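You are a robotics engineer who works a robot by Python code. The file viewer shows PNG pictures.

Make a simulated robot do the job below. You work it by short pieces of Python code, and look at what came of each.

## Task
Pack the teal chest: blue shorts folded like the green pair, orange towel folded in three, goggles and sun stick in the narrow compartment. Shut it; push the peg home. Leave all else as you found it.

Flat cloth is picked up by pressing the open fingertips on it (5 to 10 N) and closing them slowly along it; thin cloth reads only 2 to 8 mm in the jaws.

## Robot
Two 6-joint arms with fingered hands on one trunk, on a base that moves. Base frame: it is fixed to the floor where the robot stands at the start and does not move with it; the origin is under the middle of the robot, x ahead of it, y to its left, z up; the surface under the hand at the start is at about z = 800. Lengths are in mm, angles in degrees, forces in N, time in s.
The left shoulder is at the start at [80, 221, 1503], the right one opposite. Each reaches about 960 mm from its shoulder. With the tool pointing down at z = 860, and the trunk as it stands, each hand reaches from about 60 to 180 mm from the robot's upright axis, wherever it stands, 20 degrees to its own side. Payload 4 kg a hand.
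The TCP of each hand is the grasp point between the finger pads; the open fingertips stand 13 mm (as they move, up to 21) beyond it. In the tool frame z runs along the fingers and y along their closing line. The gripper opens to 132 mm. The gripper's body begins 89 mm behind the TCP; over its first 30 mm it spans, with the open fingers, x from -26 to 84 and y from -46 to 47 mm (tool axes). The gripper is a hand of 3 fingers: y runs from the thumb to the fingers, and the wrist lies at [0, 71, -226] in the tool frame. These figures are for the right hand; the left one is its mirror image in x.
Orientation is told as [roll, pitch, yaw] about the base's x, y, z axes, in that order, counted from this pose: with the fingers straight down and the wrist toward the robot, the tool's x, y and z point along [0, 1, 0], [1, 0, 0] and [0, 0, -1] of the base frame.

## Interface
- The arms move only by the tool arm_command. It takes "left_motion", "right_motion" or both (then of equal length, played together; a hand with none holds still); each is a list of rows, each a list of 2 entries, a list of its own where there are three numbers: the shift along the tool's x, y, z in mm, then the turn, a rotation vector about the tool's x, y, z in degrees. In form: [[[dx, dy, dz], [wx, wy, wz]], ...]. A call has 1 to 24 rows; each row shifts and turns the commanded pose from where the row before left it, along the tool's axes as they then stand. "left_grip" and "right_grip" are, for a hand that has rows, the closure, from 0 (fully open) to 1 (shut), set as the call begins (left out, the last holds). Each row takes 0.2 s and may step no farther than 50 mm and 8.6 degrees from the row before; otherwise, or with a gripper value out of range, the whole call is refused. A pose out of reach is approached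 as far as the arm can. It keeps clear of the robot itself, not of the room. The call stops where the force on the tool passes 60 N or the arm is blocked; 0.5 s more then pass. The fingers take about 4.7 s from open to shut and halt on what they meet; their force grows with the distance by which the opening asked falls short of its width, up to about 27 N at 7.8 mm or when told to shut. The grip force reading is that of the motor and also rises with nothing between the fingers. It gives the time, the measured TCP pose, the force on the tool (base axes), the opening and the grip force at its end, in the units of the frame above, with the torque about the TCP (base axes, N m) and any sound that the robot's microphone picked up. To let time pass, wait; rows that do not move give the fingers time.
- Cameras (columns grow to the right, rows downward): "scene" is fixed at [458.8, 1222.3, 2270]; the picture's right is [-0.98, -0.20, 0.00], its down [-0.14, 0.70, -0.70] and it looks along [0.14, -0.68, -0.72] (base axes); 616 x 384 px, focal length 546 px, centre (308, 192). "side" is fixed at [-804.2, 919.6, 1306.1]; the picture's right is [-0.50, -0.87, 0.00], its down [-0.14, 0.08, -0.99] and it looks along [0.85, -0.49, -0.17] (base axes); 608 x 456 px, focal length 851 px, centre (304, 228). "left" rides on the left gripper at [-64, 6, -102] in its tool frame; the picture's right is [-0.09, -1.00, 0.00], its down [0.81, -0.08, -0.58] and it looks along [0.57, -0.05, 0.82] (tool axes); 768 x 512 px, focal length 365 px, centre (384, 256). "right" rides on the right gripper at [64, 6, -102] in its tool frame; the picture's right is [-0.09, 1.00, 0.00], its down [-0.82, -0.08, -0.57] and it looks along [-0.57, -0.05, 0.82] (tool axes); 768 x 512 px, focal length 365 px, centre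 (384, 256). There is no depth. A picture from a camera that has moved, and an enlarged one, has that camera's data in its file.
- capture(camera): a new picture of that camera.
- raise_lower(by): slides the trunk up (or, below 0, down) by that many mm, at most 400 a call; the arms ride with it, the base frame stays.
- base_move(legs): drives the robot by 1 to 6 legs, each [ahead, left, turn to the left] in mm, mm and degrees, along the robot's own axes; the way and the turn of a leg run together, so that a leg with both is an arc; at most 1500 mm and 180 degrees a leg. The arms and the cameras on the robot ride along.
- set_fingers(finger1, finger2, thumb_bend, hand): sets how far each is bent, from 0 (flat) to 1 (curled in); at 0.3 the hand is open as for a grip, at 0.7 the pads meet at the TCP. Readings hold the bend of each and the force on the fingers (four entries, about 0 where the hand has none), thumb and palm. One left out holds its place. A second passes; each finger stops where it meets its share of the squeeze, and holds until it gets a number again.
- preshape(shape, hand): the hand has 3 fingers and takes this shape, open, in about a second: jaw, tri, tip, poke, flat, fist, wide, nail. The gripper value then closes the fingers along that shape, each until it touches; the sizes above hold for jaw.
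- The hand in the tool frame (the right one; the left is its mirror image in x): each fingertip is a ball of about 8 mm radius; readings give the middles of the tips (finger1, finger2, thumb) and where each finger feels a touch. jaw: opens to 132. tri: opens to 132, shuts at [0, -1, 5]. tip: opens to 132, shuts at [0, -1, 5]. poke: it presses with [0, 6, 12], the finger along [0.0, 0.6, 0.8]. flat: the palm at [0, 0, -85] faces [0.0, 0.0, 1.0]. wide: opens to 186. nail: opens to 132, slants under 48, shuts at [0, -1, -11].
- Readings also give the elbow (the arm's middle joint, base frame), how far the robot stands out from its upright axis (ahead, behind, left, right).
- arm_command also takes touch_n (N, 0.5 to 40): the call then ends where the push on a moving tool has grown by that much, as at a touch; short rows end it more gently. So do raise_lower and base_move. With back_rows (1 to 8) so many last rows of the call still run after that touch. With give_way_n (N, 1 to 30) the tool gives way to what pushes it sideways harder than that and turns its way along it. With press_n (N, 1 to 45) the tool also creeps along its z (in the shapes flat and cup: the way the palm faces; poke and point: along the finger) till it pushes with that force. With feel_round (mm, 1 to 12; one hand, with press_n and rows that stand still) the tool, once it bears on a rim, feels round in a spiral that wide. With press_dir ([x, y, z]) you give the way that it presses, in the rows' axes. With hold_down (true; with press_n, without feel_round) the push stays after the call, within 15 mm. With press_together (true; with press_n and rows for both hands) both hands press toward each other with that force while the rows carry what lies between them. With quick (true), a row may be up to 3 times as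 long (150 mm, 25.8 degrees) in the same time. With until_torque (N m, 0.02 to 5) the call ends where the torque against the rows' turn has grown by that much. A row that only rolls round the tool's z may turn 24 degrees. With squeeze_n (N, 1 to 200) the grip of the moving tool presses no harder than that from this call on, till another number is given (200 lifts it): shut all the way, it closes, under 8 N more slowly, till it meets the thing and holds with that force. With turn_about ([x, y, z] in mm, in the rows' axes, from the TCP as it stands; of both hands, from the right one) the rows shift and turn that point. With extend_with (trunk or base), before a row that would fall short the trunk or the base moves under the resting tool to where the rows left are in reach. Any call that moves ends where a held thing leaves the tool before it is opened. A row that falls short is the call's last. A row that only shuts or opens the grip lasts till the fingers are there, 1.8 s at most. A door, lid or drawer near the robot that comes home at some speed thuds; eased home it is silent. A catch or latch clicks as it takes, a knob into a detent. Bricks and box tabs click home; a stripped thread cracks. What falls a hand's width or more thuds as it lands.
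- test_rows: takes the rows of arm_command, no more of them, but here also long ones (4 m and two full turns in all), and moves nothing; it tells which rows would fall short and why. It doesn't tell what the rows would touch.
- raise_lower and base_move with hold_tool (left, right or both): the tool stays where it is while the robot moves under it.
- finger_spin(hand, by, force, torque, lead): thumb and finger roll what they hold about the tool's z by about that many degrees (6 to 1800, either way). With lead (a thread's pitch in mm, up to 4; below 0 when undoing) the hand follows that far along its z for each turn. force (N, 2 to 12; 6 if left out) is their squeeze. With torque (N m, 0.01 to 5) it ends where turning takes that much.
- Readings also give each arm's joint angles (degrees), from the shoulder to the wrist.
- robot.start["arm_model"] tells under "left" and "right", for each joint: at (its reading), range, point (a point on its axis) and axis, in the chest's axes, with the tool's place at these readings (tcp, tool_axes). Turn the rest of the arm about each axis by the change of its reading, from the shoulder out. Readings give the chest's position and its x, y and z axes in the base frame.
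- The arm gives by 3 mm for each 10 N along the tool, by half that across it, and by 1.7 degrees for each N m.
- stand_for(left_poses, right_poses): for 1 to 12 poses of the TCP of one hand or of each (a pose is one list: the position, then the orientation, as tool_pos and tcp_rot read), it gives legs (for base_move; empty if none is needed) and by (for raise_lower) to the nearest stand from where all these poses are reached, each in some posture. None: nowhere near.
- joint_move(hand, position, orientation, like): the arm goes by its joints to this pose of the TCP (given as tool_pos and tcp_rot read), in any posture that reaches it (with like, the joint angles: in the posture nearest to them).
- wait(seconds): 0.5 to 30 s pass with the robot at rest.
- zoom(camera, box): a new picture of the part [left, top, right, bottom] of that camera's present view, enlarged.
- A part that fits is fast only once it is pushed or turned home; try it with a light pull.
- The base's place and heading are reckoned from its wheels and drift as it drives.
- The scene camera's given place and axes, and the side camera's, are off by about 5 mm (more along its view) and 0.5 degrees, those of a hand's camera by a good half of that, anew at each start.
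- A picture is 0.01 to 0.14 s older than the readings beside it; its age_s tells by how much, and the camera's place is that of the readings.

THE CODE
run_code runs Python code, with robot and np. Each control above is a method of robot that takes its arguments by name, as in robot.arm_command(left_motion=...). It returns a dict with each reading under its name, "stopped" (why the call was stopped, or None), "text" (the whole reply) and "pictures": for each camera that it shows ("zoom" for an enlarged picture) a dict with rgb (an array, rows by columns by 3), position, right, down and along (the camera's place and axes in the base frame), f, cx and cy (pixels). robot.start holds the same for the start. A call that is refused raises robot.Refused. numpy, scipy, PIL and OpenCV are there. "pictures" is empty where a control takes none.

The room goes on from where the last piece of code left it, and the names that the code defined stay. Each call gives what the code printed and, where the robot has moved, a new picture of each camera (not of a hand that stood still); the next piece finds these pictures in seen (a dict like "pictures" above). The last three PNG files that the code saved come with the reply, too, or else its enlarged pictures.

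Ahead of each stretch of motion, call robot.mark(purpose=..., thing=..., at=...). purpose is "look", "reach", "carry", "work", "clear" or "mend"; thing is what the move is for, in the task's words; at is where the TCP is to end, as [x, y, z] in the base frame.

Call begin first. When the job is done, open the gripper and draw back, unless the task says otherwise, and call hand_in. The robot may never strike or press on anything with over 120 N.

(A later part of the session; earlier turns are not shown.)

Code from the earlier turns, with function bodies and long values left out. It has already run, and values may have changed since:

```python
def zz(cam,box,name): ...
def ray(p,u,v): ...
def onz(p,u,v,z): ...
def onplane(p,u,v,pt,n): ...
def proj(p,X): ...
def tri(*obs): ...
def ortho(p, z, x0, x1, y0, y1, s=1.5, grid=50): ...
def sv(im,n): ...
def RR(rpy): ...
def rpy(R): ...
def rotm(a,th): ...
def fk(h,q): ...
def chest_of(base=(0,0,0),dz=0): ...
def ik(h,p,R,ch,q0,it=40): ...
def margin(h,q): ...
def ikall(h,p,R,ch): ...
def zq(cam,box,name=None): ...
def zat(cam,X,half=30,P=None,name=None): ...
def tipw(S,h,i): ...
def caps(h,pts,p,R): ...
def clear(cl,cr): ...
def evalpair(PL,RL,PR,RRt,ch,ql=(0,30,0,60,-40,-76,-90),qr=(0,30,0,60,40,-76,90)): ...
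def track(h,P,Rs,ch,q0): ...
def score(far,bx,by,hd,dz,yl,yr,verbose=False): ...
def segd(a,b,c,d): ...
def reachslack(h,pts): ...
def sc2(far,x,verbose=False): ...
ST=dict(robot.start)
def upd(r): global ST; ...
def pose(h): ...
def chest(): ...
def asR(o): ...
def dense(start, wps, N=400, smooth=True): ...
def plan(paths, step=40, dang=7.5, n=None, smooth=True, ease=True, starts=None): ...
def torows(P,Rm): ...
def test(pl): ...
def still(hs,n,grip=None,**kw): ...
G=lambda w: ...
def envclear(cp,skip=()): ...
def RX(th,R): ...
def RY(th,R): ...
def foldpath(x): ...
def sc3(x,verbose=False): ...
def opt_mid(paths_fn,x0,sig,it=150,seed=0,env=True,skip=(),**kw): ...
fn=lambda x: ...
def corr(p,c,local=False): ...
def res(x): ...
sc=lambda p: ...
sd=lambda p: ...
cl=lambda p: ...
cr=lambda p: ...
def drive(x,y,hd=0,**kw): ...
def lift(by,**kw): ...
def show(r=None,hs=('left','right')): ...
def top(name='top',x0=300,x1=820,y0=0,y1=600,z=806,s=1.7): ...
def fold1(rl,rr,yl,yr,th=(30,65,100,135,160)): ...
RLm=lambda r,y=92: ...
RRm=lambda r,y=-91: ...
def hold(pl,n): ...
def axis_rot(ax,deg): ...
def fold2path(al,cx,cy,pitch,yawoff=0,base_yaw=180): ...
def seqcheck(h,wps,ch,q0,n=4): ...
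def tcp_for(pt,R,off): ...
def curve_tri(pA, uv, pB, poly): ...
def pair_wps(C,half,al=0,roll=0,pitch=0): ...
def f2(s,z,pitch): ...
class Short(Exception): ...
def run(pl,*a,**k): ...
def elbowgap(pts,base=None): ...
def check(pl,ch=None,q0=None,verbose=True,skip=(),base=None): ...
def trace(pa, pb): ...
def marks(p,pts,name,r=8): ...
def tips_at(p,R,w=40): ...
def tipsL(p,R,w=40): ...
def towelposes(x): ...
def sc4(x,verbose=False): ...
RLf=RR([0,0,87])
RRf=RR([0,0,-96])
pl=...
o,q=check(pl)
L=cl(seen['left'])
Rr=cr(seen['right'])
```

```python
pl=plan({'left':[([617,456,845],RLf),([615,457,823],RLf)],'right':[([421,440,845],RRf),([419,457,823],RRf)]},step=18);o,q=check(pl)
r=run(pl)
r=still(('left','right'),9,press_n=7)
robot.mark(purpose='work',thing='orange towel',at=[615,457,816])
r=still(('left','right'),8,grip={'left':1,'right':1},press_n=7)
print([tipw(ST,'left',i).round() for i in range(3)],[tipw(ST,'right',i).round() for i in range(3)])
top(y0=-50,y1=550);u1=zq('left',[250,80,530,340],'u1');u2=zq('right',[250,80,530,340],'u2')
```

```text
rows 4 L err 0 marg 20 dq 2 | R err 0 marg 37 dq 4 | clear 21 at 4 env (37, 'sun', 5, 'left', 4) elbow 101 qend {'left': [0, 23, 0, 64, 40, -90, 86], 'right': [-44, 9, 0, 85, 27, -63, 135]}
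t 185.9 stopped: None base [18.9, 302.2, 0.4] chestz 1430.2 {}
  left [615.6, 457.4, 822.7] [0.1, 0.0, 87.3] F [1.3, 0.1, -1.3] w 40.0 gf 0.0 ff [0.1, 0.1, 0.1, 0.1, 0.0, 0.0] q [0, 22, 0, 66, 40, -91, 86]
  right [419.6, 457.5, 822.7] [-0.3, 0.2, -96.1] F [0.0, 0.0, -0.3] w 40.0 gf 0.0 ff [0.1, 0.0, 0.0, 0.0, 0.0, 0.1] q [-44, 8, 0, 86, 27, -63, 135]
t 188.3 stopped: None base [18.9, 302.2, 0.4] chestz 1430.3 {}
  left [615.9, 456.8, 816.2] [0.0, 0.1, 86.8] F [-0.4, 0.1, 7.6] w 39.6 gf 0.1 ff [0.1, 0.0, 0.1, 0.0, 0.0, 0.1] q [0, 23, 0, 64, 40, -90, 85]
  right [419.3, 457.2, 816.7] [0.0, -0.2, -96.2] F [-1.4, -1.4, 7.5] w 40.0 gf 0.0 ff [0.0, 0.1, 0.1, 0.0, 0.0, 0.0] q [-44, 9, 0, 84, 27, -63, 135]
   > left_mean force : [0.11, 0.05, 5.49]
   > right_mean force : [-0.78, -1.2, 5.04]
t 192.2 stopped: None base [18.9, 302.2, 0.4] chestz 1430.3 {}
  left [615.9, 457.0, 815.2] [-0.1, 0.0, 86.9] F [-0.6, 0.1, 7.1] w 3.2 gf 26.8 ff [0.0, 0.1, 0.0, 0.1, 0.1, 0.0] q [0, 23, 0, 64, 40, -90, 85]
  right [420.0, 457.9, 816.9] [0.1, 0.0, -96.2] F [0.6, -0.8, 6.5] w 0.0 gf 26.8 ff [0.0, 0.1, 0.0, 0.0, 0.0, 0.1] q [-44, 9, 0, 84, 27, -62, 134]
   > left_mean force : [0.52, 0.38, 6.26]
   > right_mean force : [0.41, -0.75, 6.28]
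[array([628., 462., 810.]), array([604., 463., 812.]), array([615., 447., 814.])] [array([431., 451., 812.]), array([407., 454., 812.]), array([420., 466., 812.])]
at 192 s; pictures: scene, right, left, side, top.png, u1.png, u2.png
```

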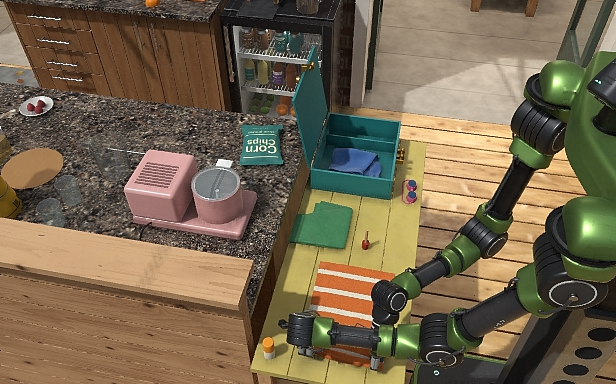

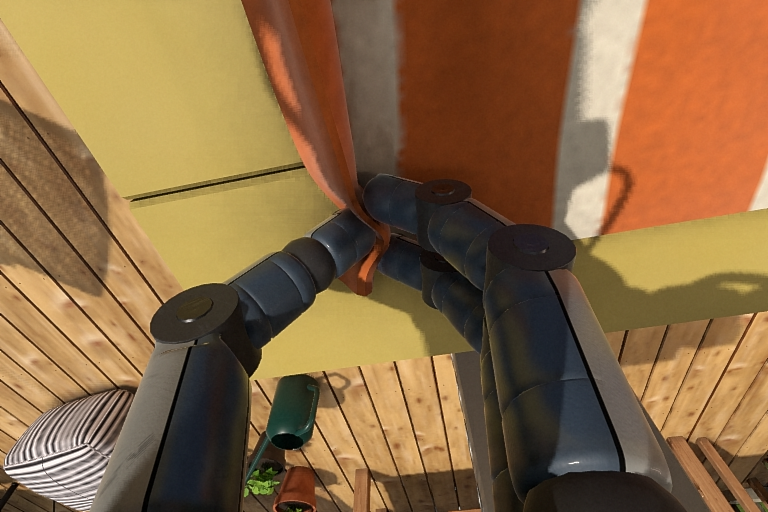

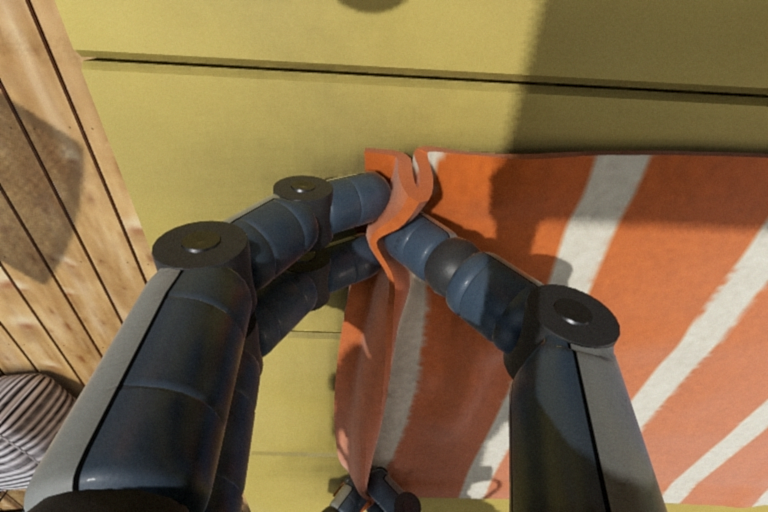

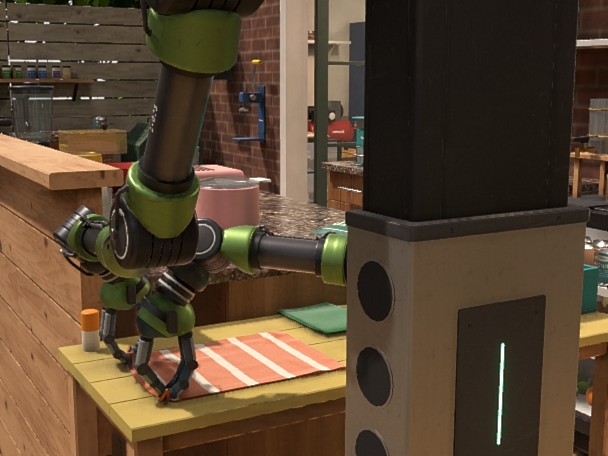

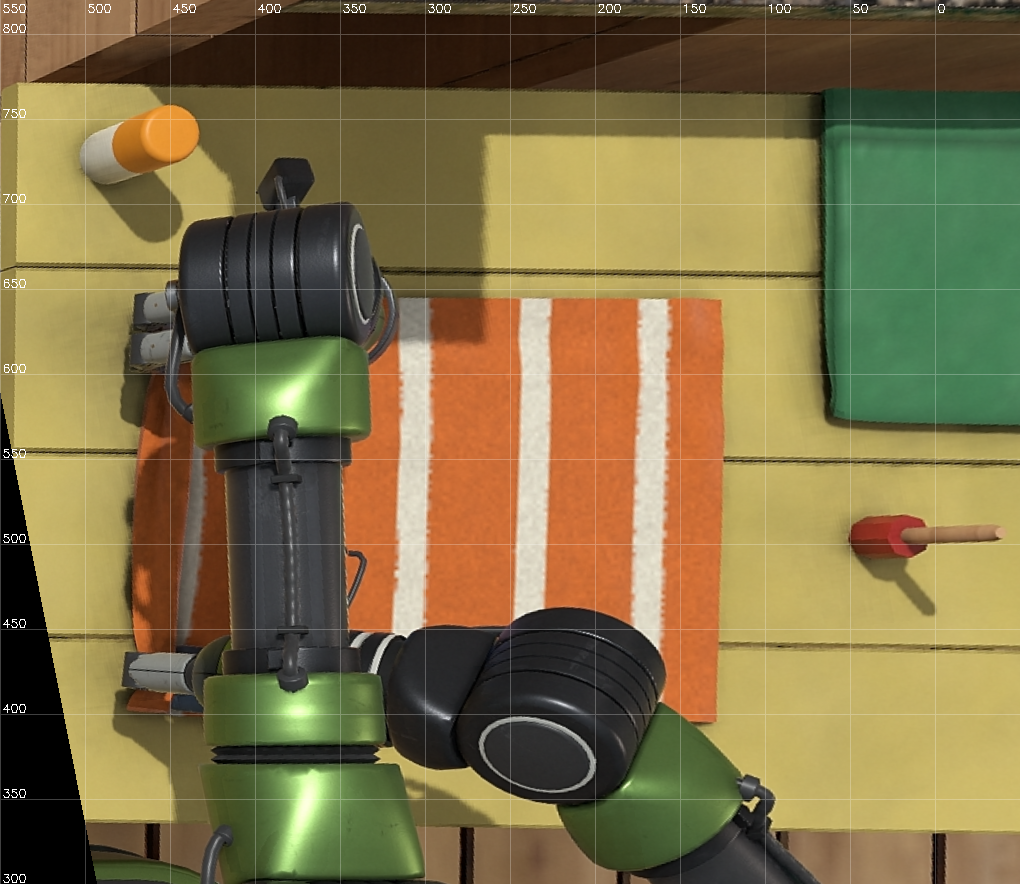

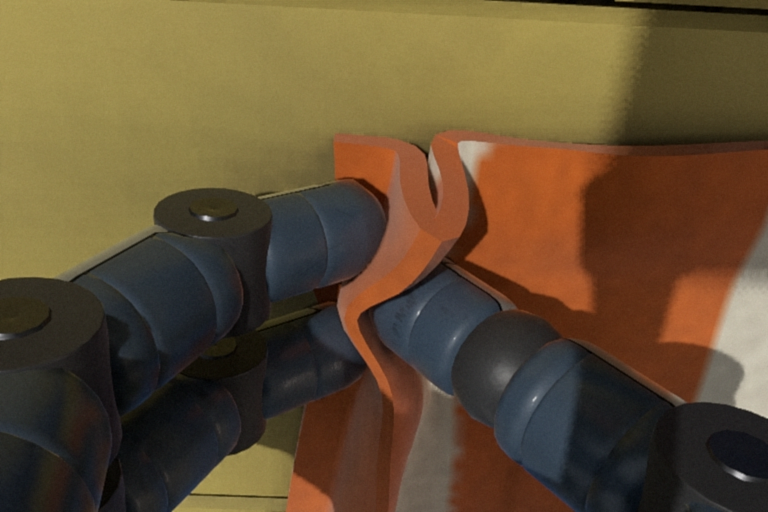

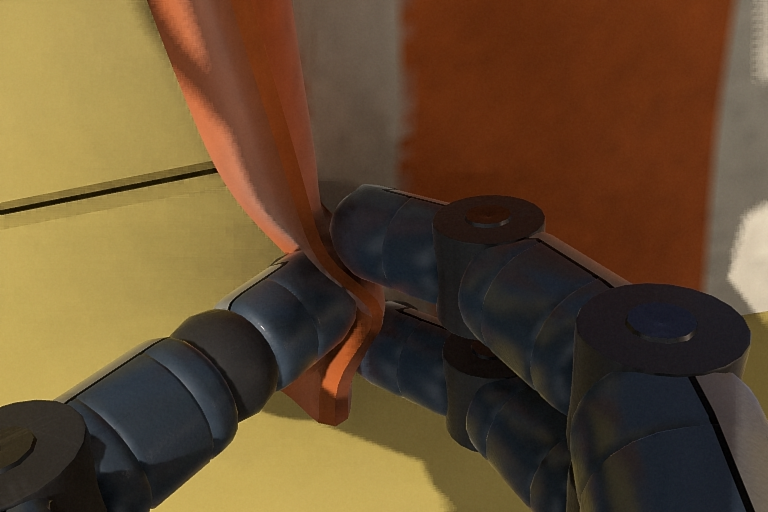

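```python
def tpath(x,ys,zs,rolls,R): return [([x,y,z],RX(r,R)) for y,z,r in zip(ys,zs,rolls)]
pl=plan({'left':tpath(616,(440,385,348,318),(838,880,856,832),(1,8,15,22),RLf),'right':tpath(420,(443,388,351,321),(838,880,856,832),(1,9,17,25),RRf)},step=15,dang=4);o,q=check(pl)
assert o[:,[0,3]].max()<1 and o[:,6].min()>15
robot.mark(purpose='work',thing='orange towel',at=[616,318,832])
r=run(pl)
top(y0=-50,y1=550);t2=zq('side',[130,290,350,420],'t2')
```

```text
rows 13 L err 0 marg 22 dq 4 | R err 0 marg 38 dq 5 | clear 20 at 2 env (39, 'sun', 5, 'left', 1) elbow 99 qend {'left': [-23, 32, 0, 53, 18, -80, 108], 'right': [-14, -8, 0, 96, 64, -72, 100]}
t 196.1 stopped: None base [18.9, 302.2, 0.4] chestz 1430.2 {}
  left [615.7, 317.6, 827.4] [1.1, -21.7, 86.9] F [-0.8, -0.1, 0.0] w 3.2 gf 27.2 ff [0.0, 0.0, 0.0, 0.0, 0.1, 0.0] q [-24, 31, 0, 54, 18, -80, 108]
  right [419.6, 320.5, 827.2] [-3.0, 24.7, -96.5] F [1.4, -0.5, -0.2] w 0.0 gf 26.8 ff [0.0, 0.0, 0.1, 0.0, 0.0, 0.0] q [-14, -9, 0, 96, 64, -72, 99]
at 196 s; pictures: scene, right, left, side, top.png, t2.png
```

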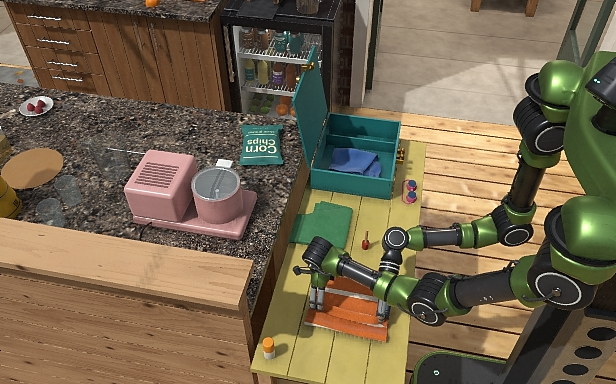

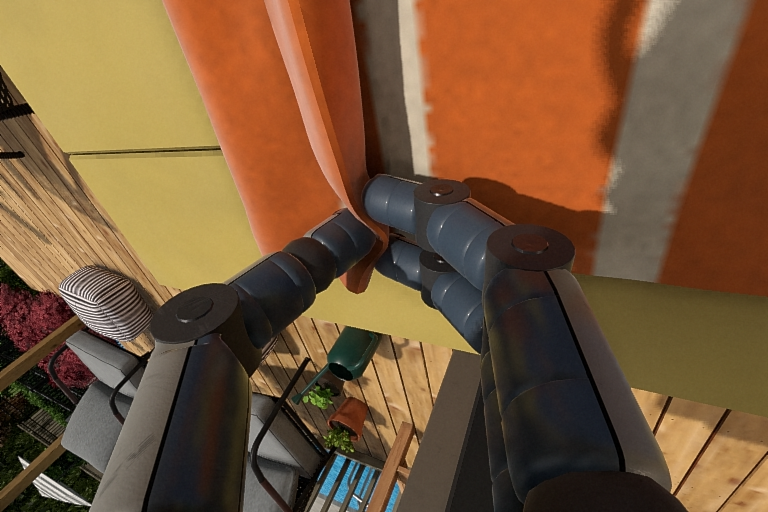

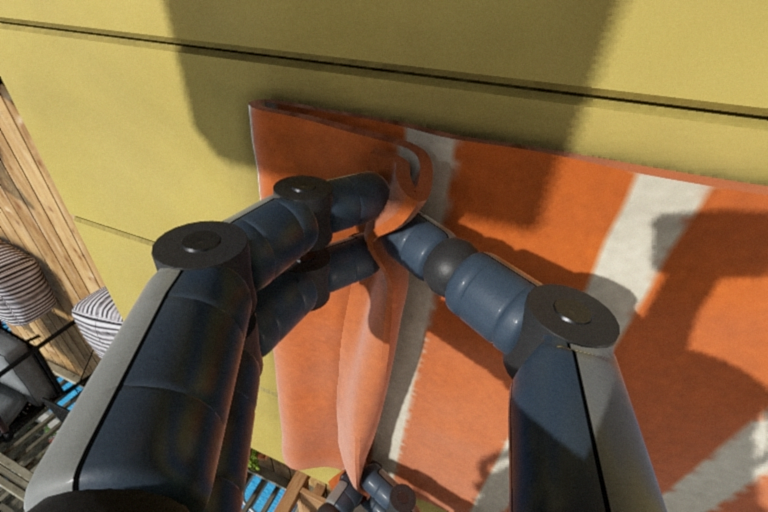

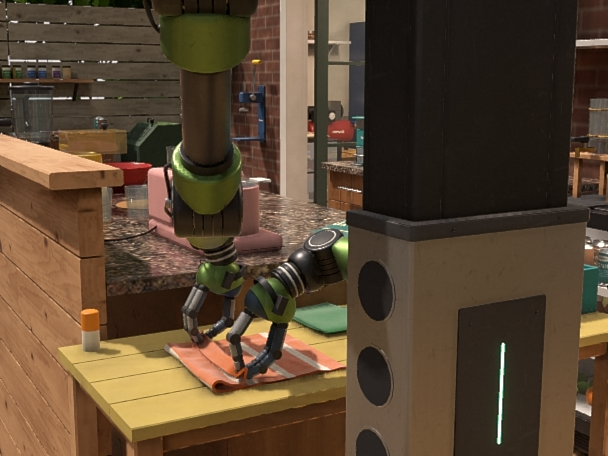

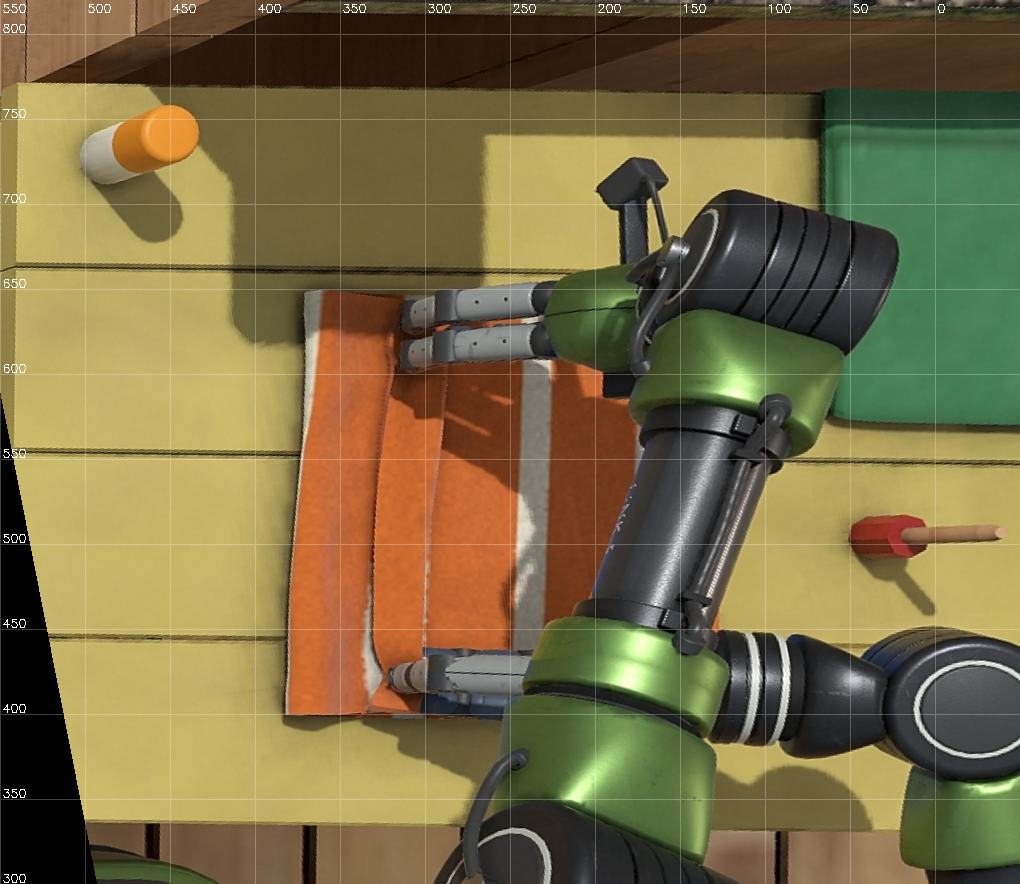

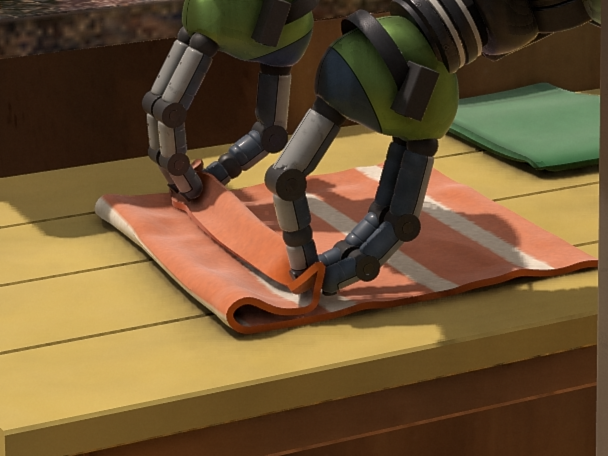

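```python
pl=plan({'left':[([616,312,830],RX(22,RLf))],'right':[([420,306,830],RX(25,RRf))]},n=3);r=run(pl,quiet=True)
robot.mark(purpose='clear',thing='orange towel',at=[616,250,870])
pl=hold(plan({'left':[([616,300,840],RX(16,RLf)),([617,250,872],RX(6,RLf))],'right':[([420,294,840],RX(18,RRf)),([421,247,872],RX(6,RRf))]},step=10,dang=3),4);o,q=check(pl)
r=run(pl,grip={'left':G(40),'right':G(40)})
top(y0=-50,y1=550);t2=zq('side',[130,290,350,420],'t2')
```

```text
rows 13 L err 0 marg 34 dq 2 | R err 0 marg 29 dq 3 | clear 61 at 11 env (93, 'counter', 5, 'left', 1) elbow 98 qend {'left': [-23, 31, 0, 61, 32, -81, 108], 'right': [-13, -9, 0, 111, 43, -86, 113]}
t 200.9 stopped: None base [18.9, 302.2, 0.4] chestz 1430.2 {}
  left [616.4, 249.7, 872.1] [0.5, -6.1, 86.7] F [1.1, 0.4, -1.0] w 40.2 gf 0.1 ff [0.0, 0.0, 0.0, 0.0, 0.0, 0.1] q [-24, 31, 0, 62, 32, -81, 109]
  right [421.6, 246.9, 872.0] [-0.9, 6.4, -96.0] F [0.6, -0.2, -0.1] w 40.6 gf 0.1 ff [0.1, 0.0, 0.0, 0.1, 0.1, 0.0] q [-13, -9, 0, 111, 44, -86, 112]
at 201 s; pictures: scene, right, left, side, top.png, t2.png
```

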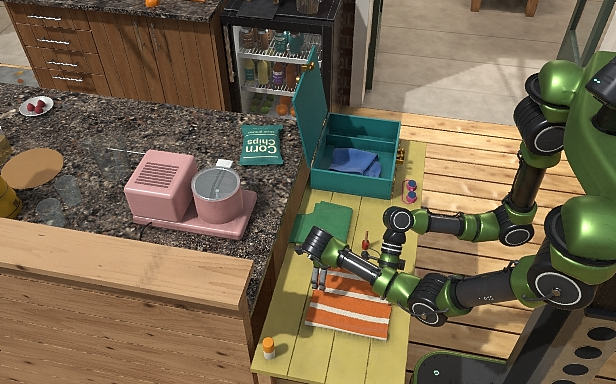

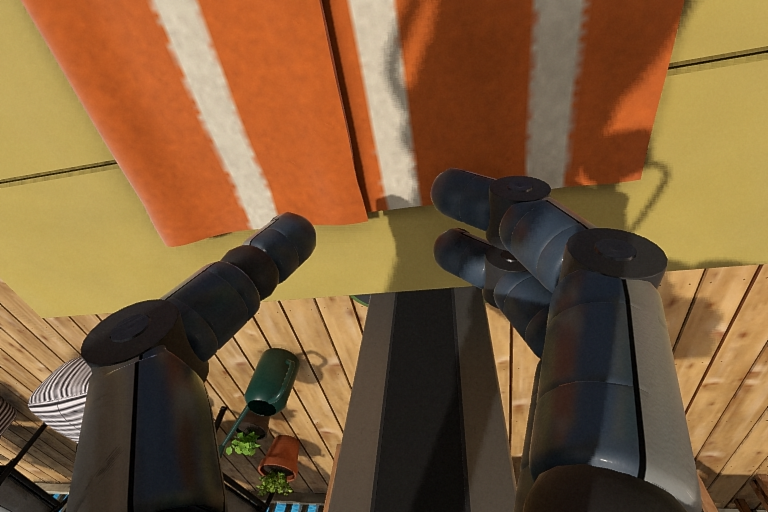

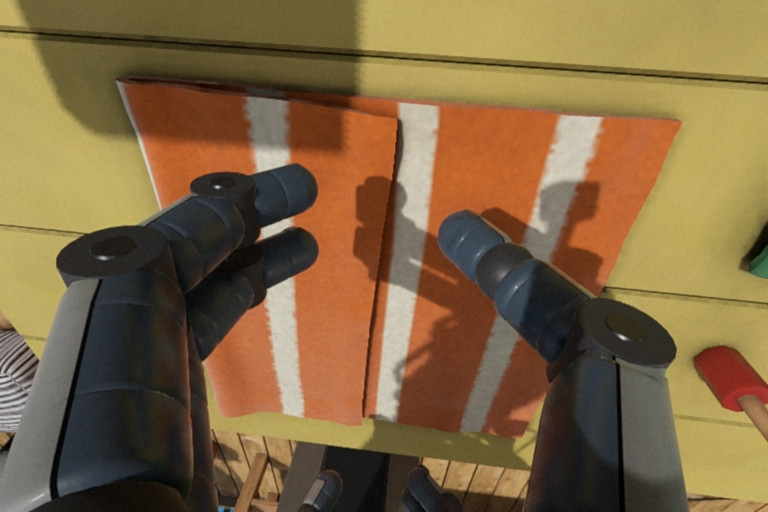

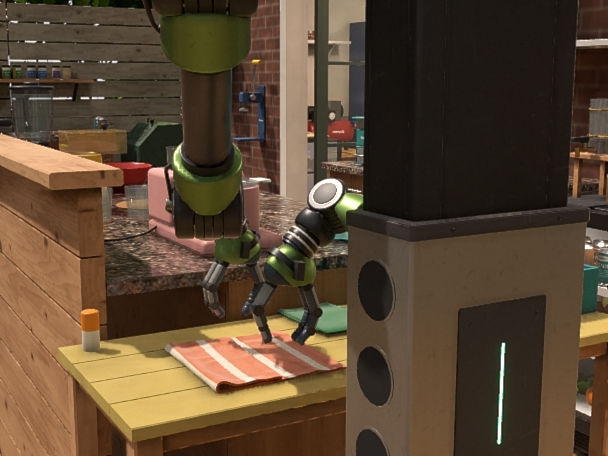

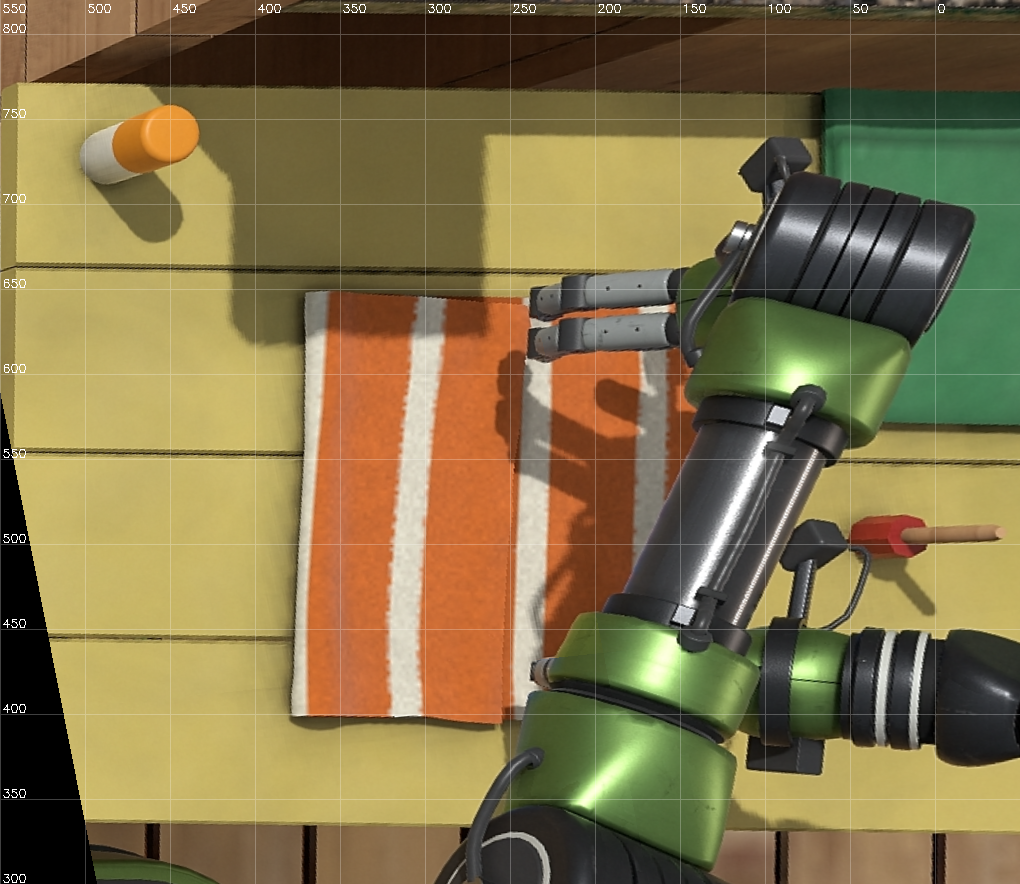

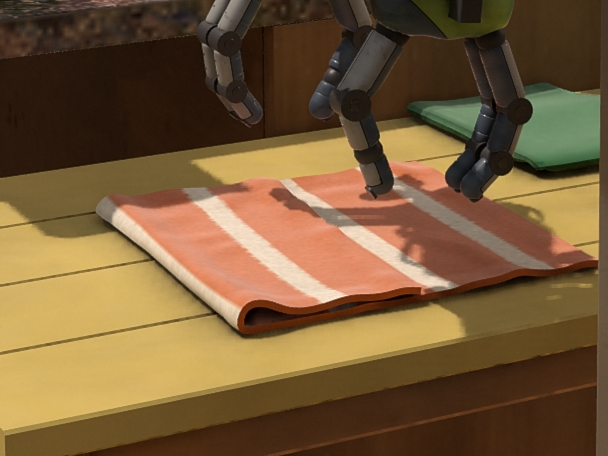

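```python
L=cl(seen['left']);Rr=cr(seen['right'])
print('far: fold',onz(L,118,80,811),'flap',onz(L,398,118,809),'edge',onz(L,680,121,806),onz(L,604,288,806))
print('near: fold',onz(Rr,168,246,811),'flap',onz(Rr,367,221,809),'edge',onz(Rr,642,179,806),onz(Rr,683,2,806))
RLg=RR([0,0,92]);RRg=RR([0,0,-92])
pl=plan({'left':[([614,185,858],RLg),([613,163,823],RLg)],'right':[([420,187,858],RRg),([419,166,823],RRg)]},step=22);o,q=check(pl);print(o[-1])
pl2=plan({'left':[([613,163,812],RLg)],'right':[([419,166,812],RRg)]},starts={h:(pl[h][0][-1],pl[h][1][-1]) for h in pl});o2,_=check(pl2,q0=q)
```

```text
far: fold [646.  375.6 811. ] flap [637.3  250.64 809.  ] edge [642.96 133.09 806.  ] [551.89 129.54 806.  ]
near: fold [392.85 387.29 811.  ] flap [392.06 265.34 809.  ] edge [394.64 133.62 806.  ] [463.01 133.29 806.  ]
rows 5 L err 0 marg 26 dq 8 | R err 0 marg 22 dq 3 | clear 58 at 4 env (93, 'peg', 3, 'right', 5) elbow 93 qend {'left': [-29, 39, 0, 38, 39, -60, 106], 'right': [-3, -10, 0, 105, 40, -91, 97]}
[ 0.04 26.33  8.1   0.   23.98  3.13 58.14]
rows 1 L err 0 marg 22 dq 5 | R err 0 marg 25 dq 2 | clear 58 at 0 env (89, 'peg', 3, 'right', 1) elbow 93 qend {'left': [-29, 40, 0, 34, 41, -58, 104], 'right': [-3, -10, 0, 103, 40, -90, 96]}
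at 201 s; pictures: none, as the robot has not moved
```

```python
robot.mark(purpose='reach',thing='orange towel',at=[615,163,817])
pl=plan({'left':[([615,185,858],RLg),([616,163,823],RLg)],'right':[([420,187,858],RRg),([419,165,823],RRg)]},step=22);o,q=check(pl)
r=run(pl)
r=still(('left','right'),9,press_n=7)
robot.mark(purpose='work',thing='orange towel',at=[616,163,816])
r=still(('left','right'),8,grip={'left':1,'right':1},press_n=7)
print([tipw(ST,'left',i).round() for i in range(3)],[tipw(ST,'right',i).round() for i in range(3)])
top(y0=-50,y1=550)
```

```text
rows 5 L err 0 marg 25 dq 9 | R err 0 marg 22 dq 4 | clear 59 at 2 env (92, 'peg', 3, 'right', 5) elbow 93 qend {'left': [-29, 40, 0, 37, 40, -60, 106], 'right': [-2, -10, 0, 105, 40, -91, 97]}
t 202.5 stopped: None base [18.9, 302.2, 0.4] chestz 1430.2 {}
  left [616.9, 162.0, 822.9] [0.1, 0.1, 92.1] F [1.2, -0.2, -0.9] w 40.2 gf 0.2 ff [0.0, 0.0, 0.1, 0.0, 0.0, 0.0] q [-30, 39, 0, 39, 39, -60, 106]
  right [419.3, 164.5, 823.6] [-0.1, -0.2, -91.7] F [0.1, -0.4, 0.0] w 40.6 gf 0.0 ff [0.0, 0.0, 0.0, 0.0, 0.0, 0.1] q [-2, -10, 0, 106, 40, -92, 97]
t 204.6 stopped: None base [18.9, 302.2, 0.4] chestz 1430.3 {}
  left [617.3, 162.2, 816.3] [-0.1, 0.1, 92.1] F [0.5, 0.4, 6.6] w 40.4 gf 0.1 ff [0.0, 0.1, 0.0, 0.0, 0.0, 0.0] q [-30, 40, 0, 35, 40, -58, 105]
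  right [419.1, 164.9, 816.6] [0.0, -0.3, -91.7] F [-0.3, 0.1, 7.5] w 39.6 gf 0.0 ff [0.0, 0.0, 0.0, 0.0, 0.0, 0.1] q [-2, -10, 0, 104, 40, -91, 96]
   > left_mean force : [-0.03, 0.52, 4.95]
   > right_mean force : [-0.11, -0.31, 3.98]
t 209.0 stopped: None base [18.9, 302.2, 0.4] chestz 1430.2 {}
  left [617.2, 161.9, 816.0] [-0.1, 0.3, 92.1] F [-0.9, 0.5, 6.4] w 1.8 gf 27.3 ff [0.1, 0.0, 0.0, 0.0, 0.1, 0.0] q [-30, 40, 0, 35, 40, -58, 104]
  right [419.9, 165.2, 816.7] [0.0, -0.2, -91.7] F [0.2, 0.3, 7.4] w 0.0 gf 26.7 ff [0.2, 0.0, 0.0, 0.1, 0.0, 0.0] q [-2, -10, 0, 104, 40, -91, 96]
   > left_mean force : [-0.57, 0.44, 6.16]
   > right_mean force : [0.49, -0.14, 6.59]
[array([629., 170., 810.]), array([605., 170., 811.]), array([618., 153., 813.])] [array([431., 160., 812.]), array([408., 160., 812.]), array([420., 175., 812.])]
at 209 s; pictures: scene, right, left, side, top.png
```

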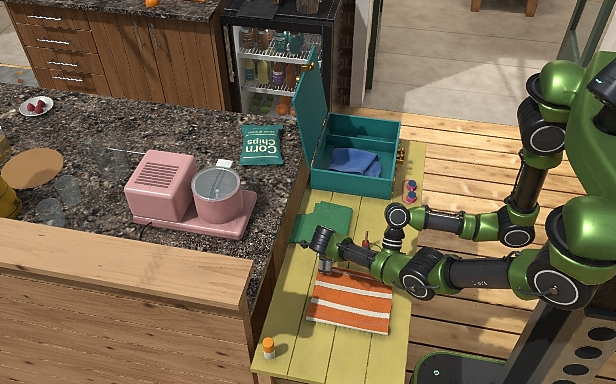

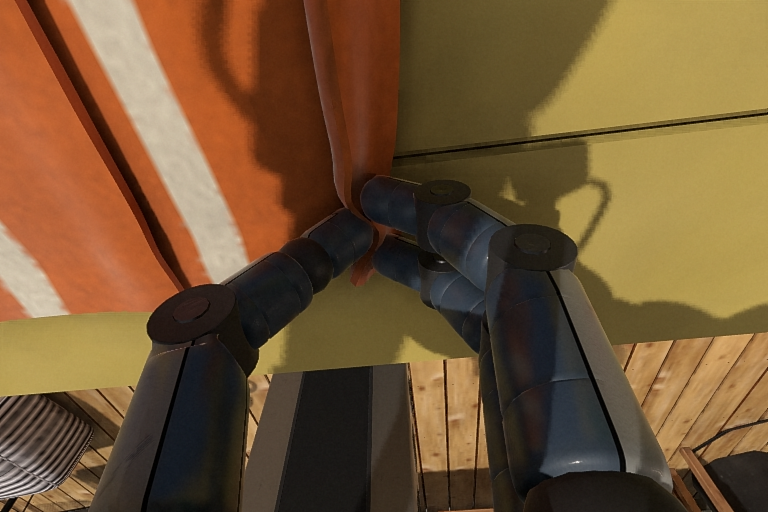

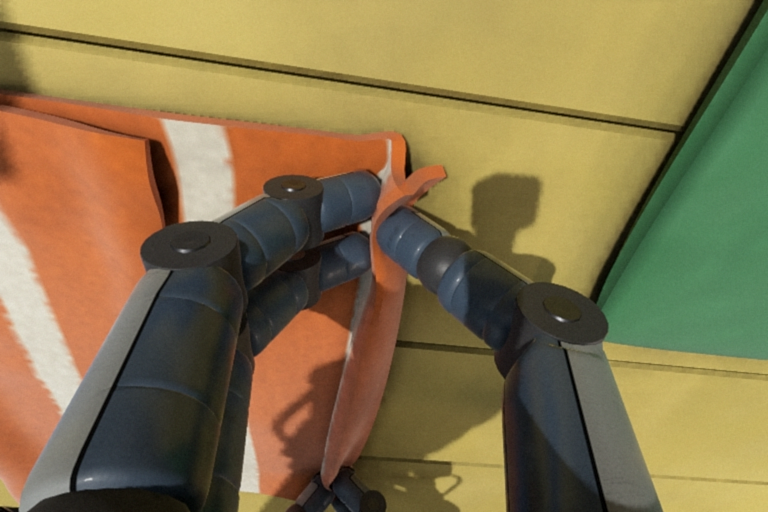

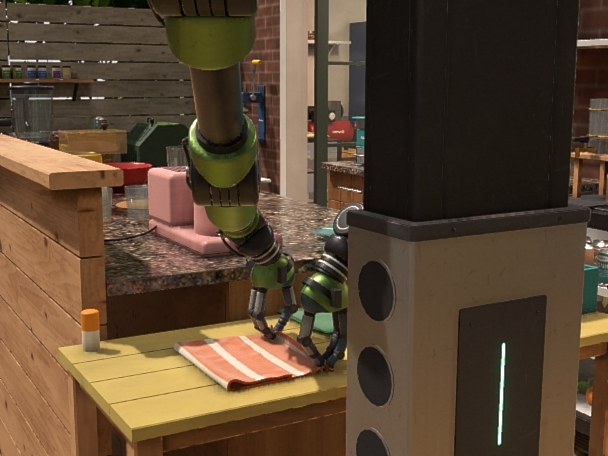

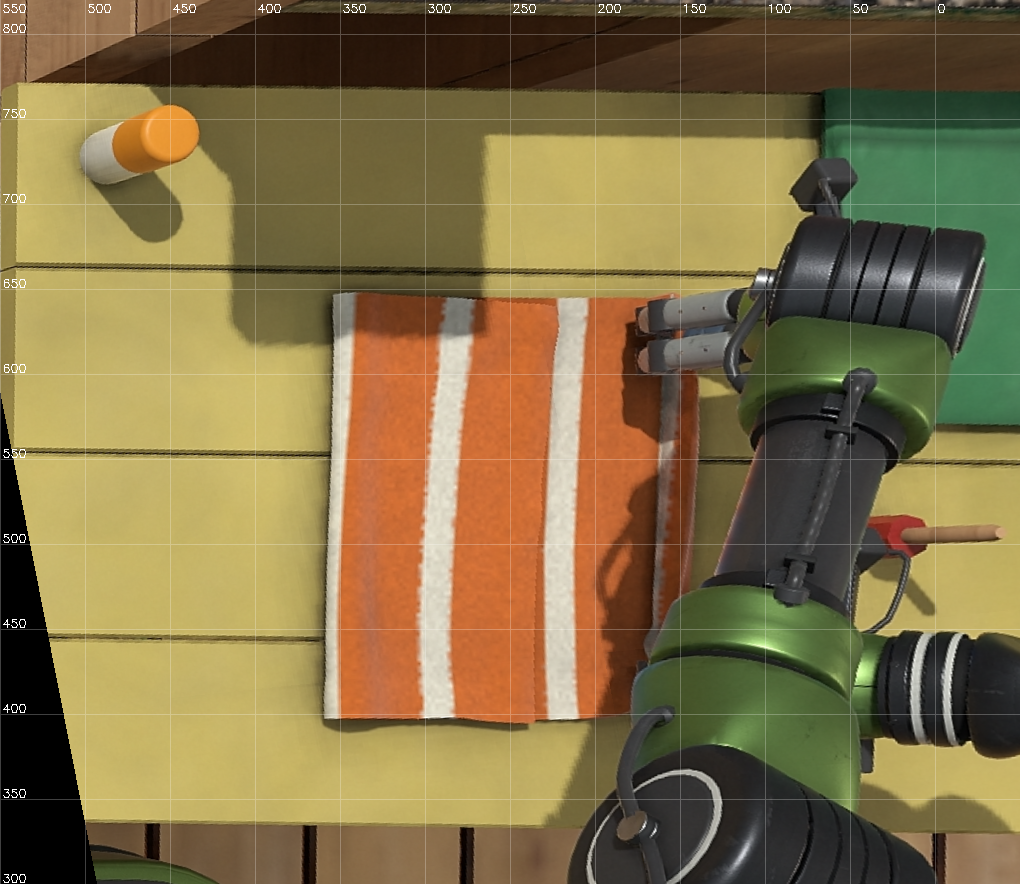

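```python
pl=plan({'left':tpath(616,(175,222,256,284),(842,874,860,840),(-1,-8,-15,-22),RLg),'right':tpath(420,(180,231,268,298),(842,878,862,840),(-1,-8,-15,-22),RRg)},step=15,dang=4);o,q=check(pl)
assert o[:,[0,3]].max()<1 and o[:,6].min()>15
robot.mark(purpose='work',thing='orange towel',at=[616,284,836])
r=run(pl)
top(y0=-50,y1=550);t2=zq('side',[150,290,350,410],'t2')
```

```text
rows 12 L err 0 marg 26 dq 6 | R err 0 marg 22 dq 4 | clear 33 at 12 env (94, 'counter', 5, 'left', 1) elbow 94 qend {'left': [-10, 25, 0, 57, 63, -77, 89], 'right': [-36, 3, 0, 97, 14, -87, 129]}
t 212.1 stopped: None base [18.9, 302.2, 0.4] chestz 1430.2 {}
  left [615.2, 285.4, 836.5] [0.7, 21.6, 92.0] F [1.5, -0.3, -2.0] w 1.6 gf 26.8 ff [0.0, 0.1, 0.0, 0.1, 0.0, 0.0] q [-10, 24, 0, 59, 62, -77, 90]
  right [419.1, 298.5, 837.2] [1.0, -21.9, -92.3] F [0.1, -0.5, 0.7] w 0.0 gf 27.6 ff [0.0, 0.1, 0.0, 0.1, 0.1, 0.1] q [-37, 2, 0, 98, 13, -87, 130]
at 212 s; pictures: scene, right, left, side, top.png, t2.png
```

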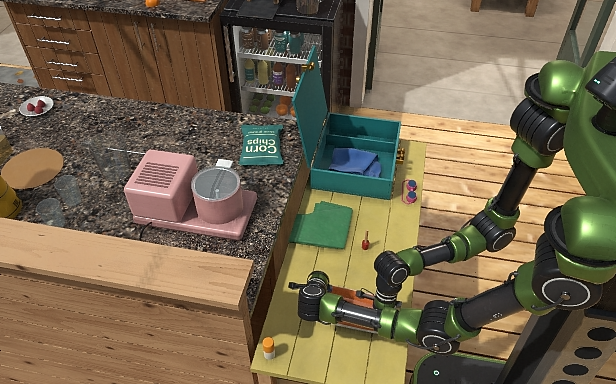

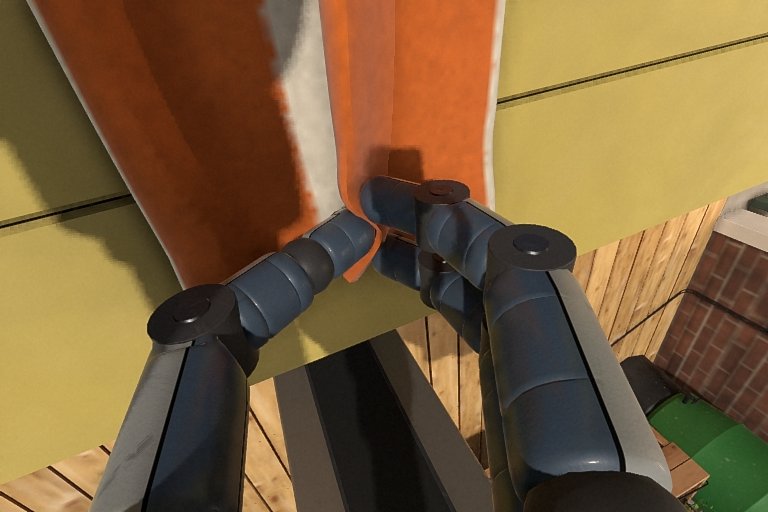

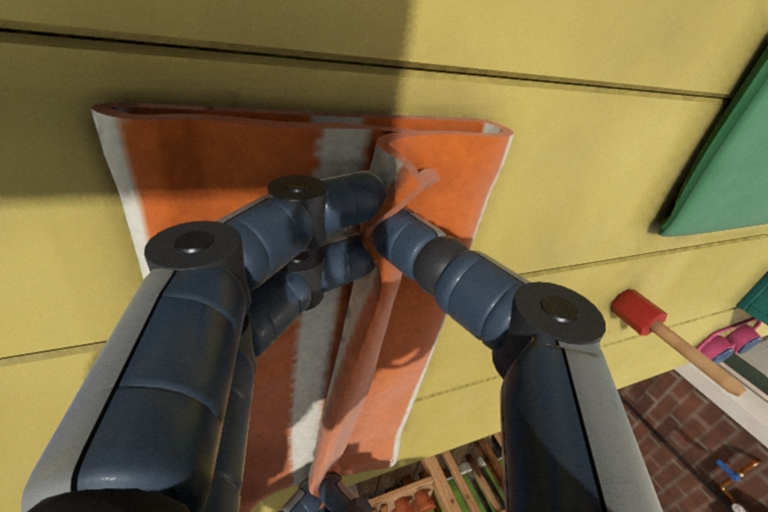

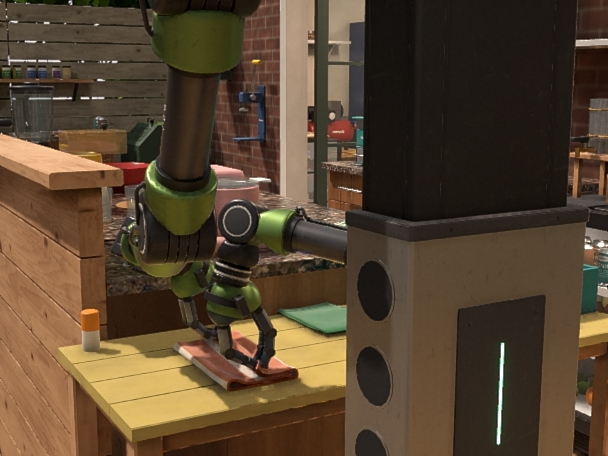

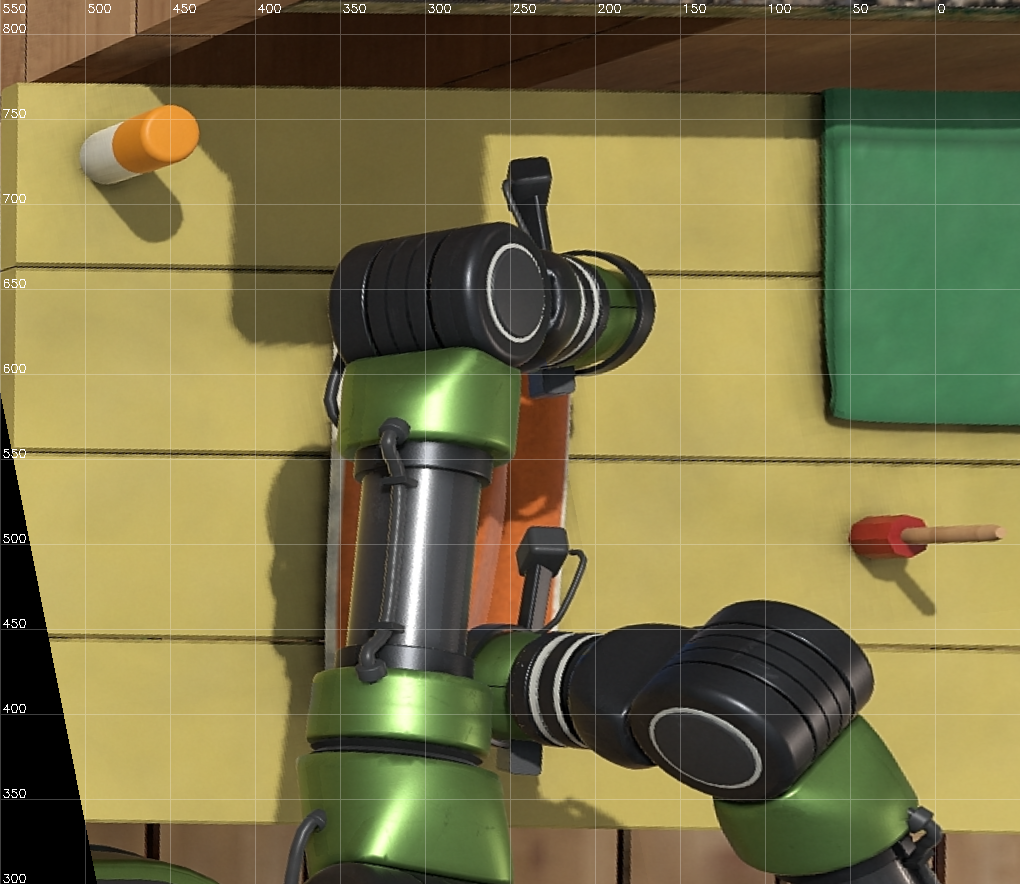

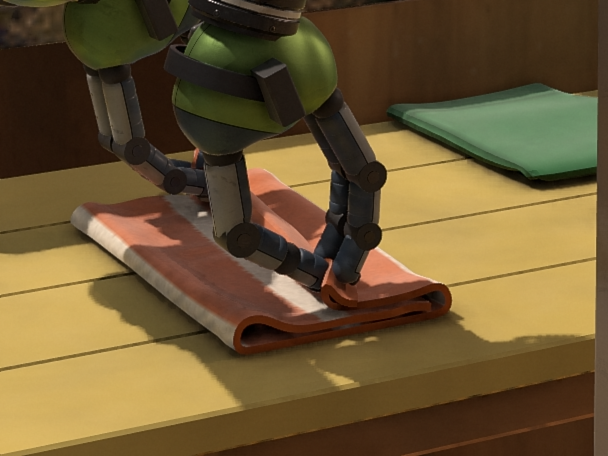

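```python
L=cl(seen['left']);Rr=cr(seen['right'])
print('far: fold1',onz(L,92,110,811),'fold2',onz(L,514,132,810),'near fold2',onz(L,392,466,810))
print('near: fold1',onz(Rr,180,287,811),'fold2',onz(Rr,494,200,810),onz(Rr,505,3,810))
u1=zq('left',[300,80,540,200],'u1');t2=zq('side',[220,355,310,400],'t2')
```

```text
far: fold1 [645.96 361.18 811.  ] fold2 [641.  219.9 810. ] near fold2 [362.67 232.61 810.  ]
near: fold1 [409.1  366.95 811.  ] fold2 [400.77 230.39 810.  ] [477.22 229.4  810.  ]
at 212 s; pictures: u1.png, t2.png
```

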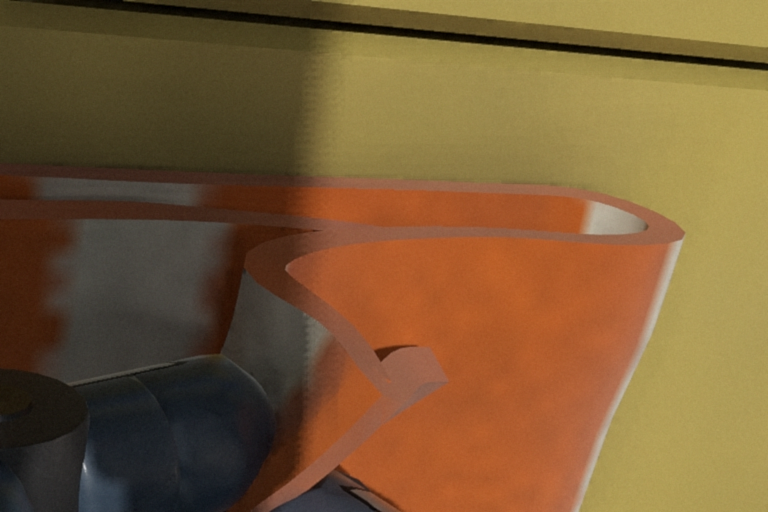

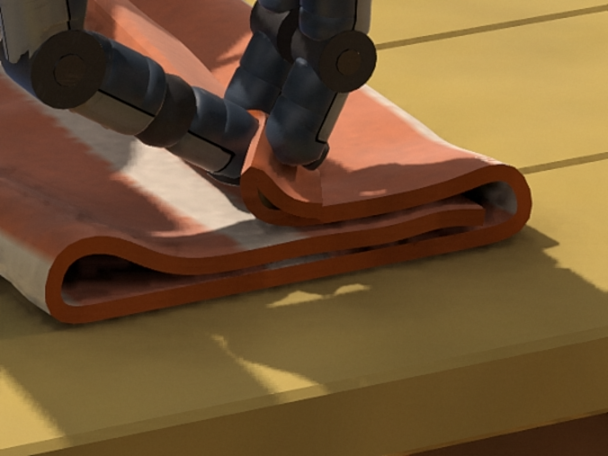

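```python
pl=plan({'left':[([615,303,836],RX(-22,RLg))],'right':[([419,316,837],RX(-20,RRg))]},n=3);check(pl);r=run(pl,quiet=True)
robot.mark(purpose='clear',thing='orange towel',at=[616,360,880])
pl=hold(plan({'left':[([615,316,846],RX(-16,RLg)),([617,362,880],RX(-6,RLg))],'right':[([419,328,847],RX(-13,RRg)),([420,365,880],RX(0,RRg))]},step=10,dang=3),4);o,q=check(pl)
assert o[:,6].min()>12
r=run(pl,grip={'left':G(44),'right':G(44)})
t2=zq('side',[150,290,350,410],'t2')
```

```text
rows 3 L err 0 marg 37 dq 1 | R err 0 marg 29 dq 0 | clear 33 at 0 env (96, 'counter', 5, 'left', 1) elbow 105 qend {'left': [-8, 24, 0, 58, 63, -78, 88], 'right': [-38, 3, 0, 96, 15, -85, 130]}
rows 13 L err 0 marg 27 dq 3 | R err 0 marg 29 dq 2 | clear 32 at 0 env (95, 'counter', 5, 'left', 1) elbow 105 qend {'left': [-7, 22, 0, 74, 45, -88, 101], 'right': [-34, 1, 0, 104, 32, -80, 127]}
t 217.7 stopped: None base [18.9, 302.2, 0.4] chestz 1430.2 {}
  left [616.5, 362.5, 880.4] [0.5, 6.0, 92.4] F [1.9, -0.5, -1.5] w 45.2 gf 0.1 ff [0.0, 0.0, 0.0, 0.1, 0.0, 0.0] q [-8, 22, 0, 75, 45, -88, 102]
  right [420.1, 364.4, 880.0] [0.0, 0.1, -92.1] F [0.1, -1.0, 0.1] w 44.8 gf 0.0 ff [0.1, 0.0, 0.0, 0.0, 0.0, 0.1] q [-34, 0, 0, 105, 32, -80, 127]
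at 218 s; pictures: scene, right, left, side, t2.png
```

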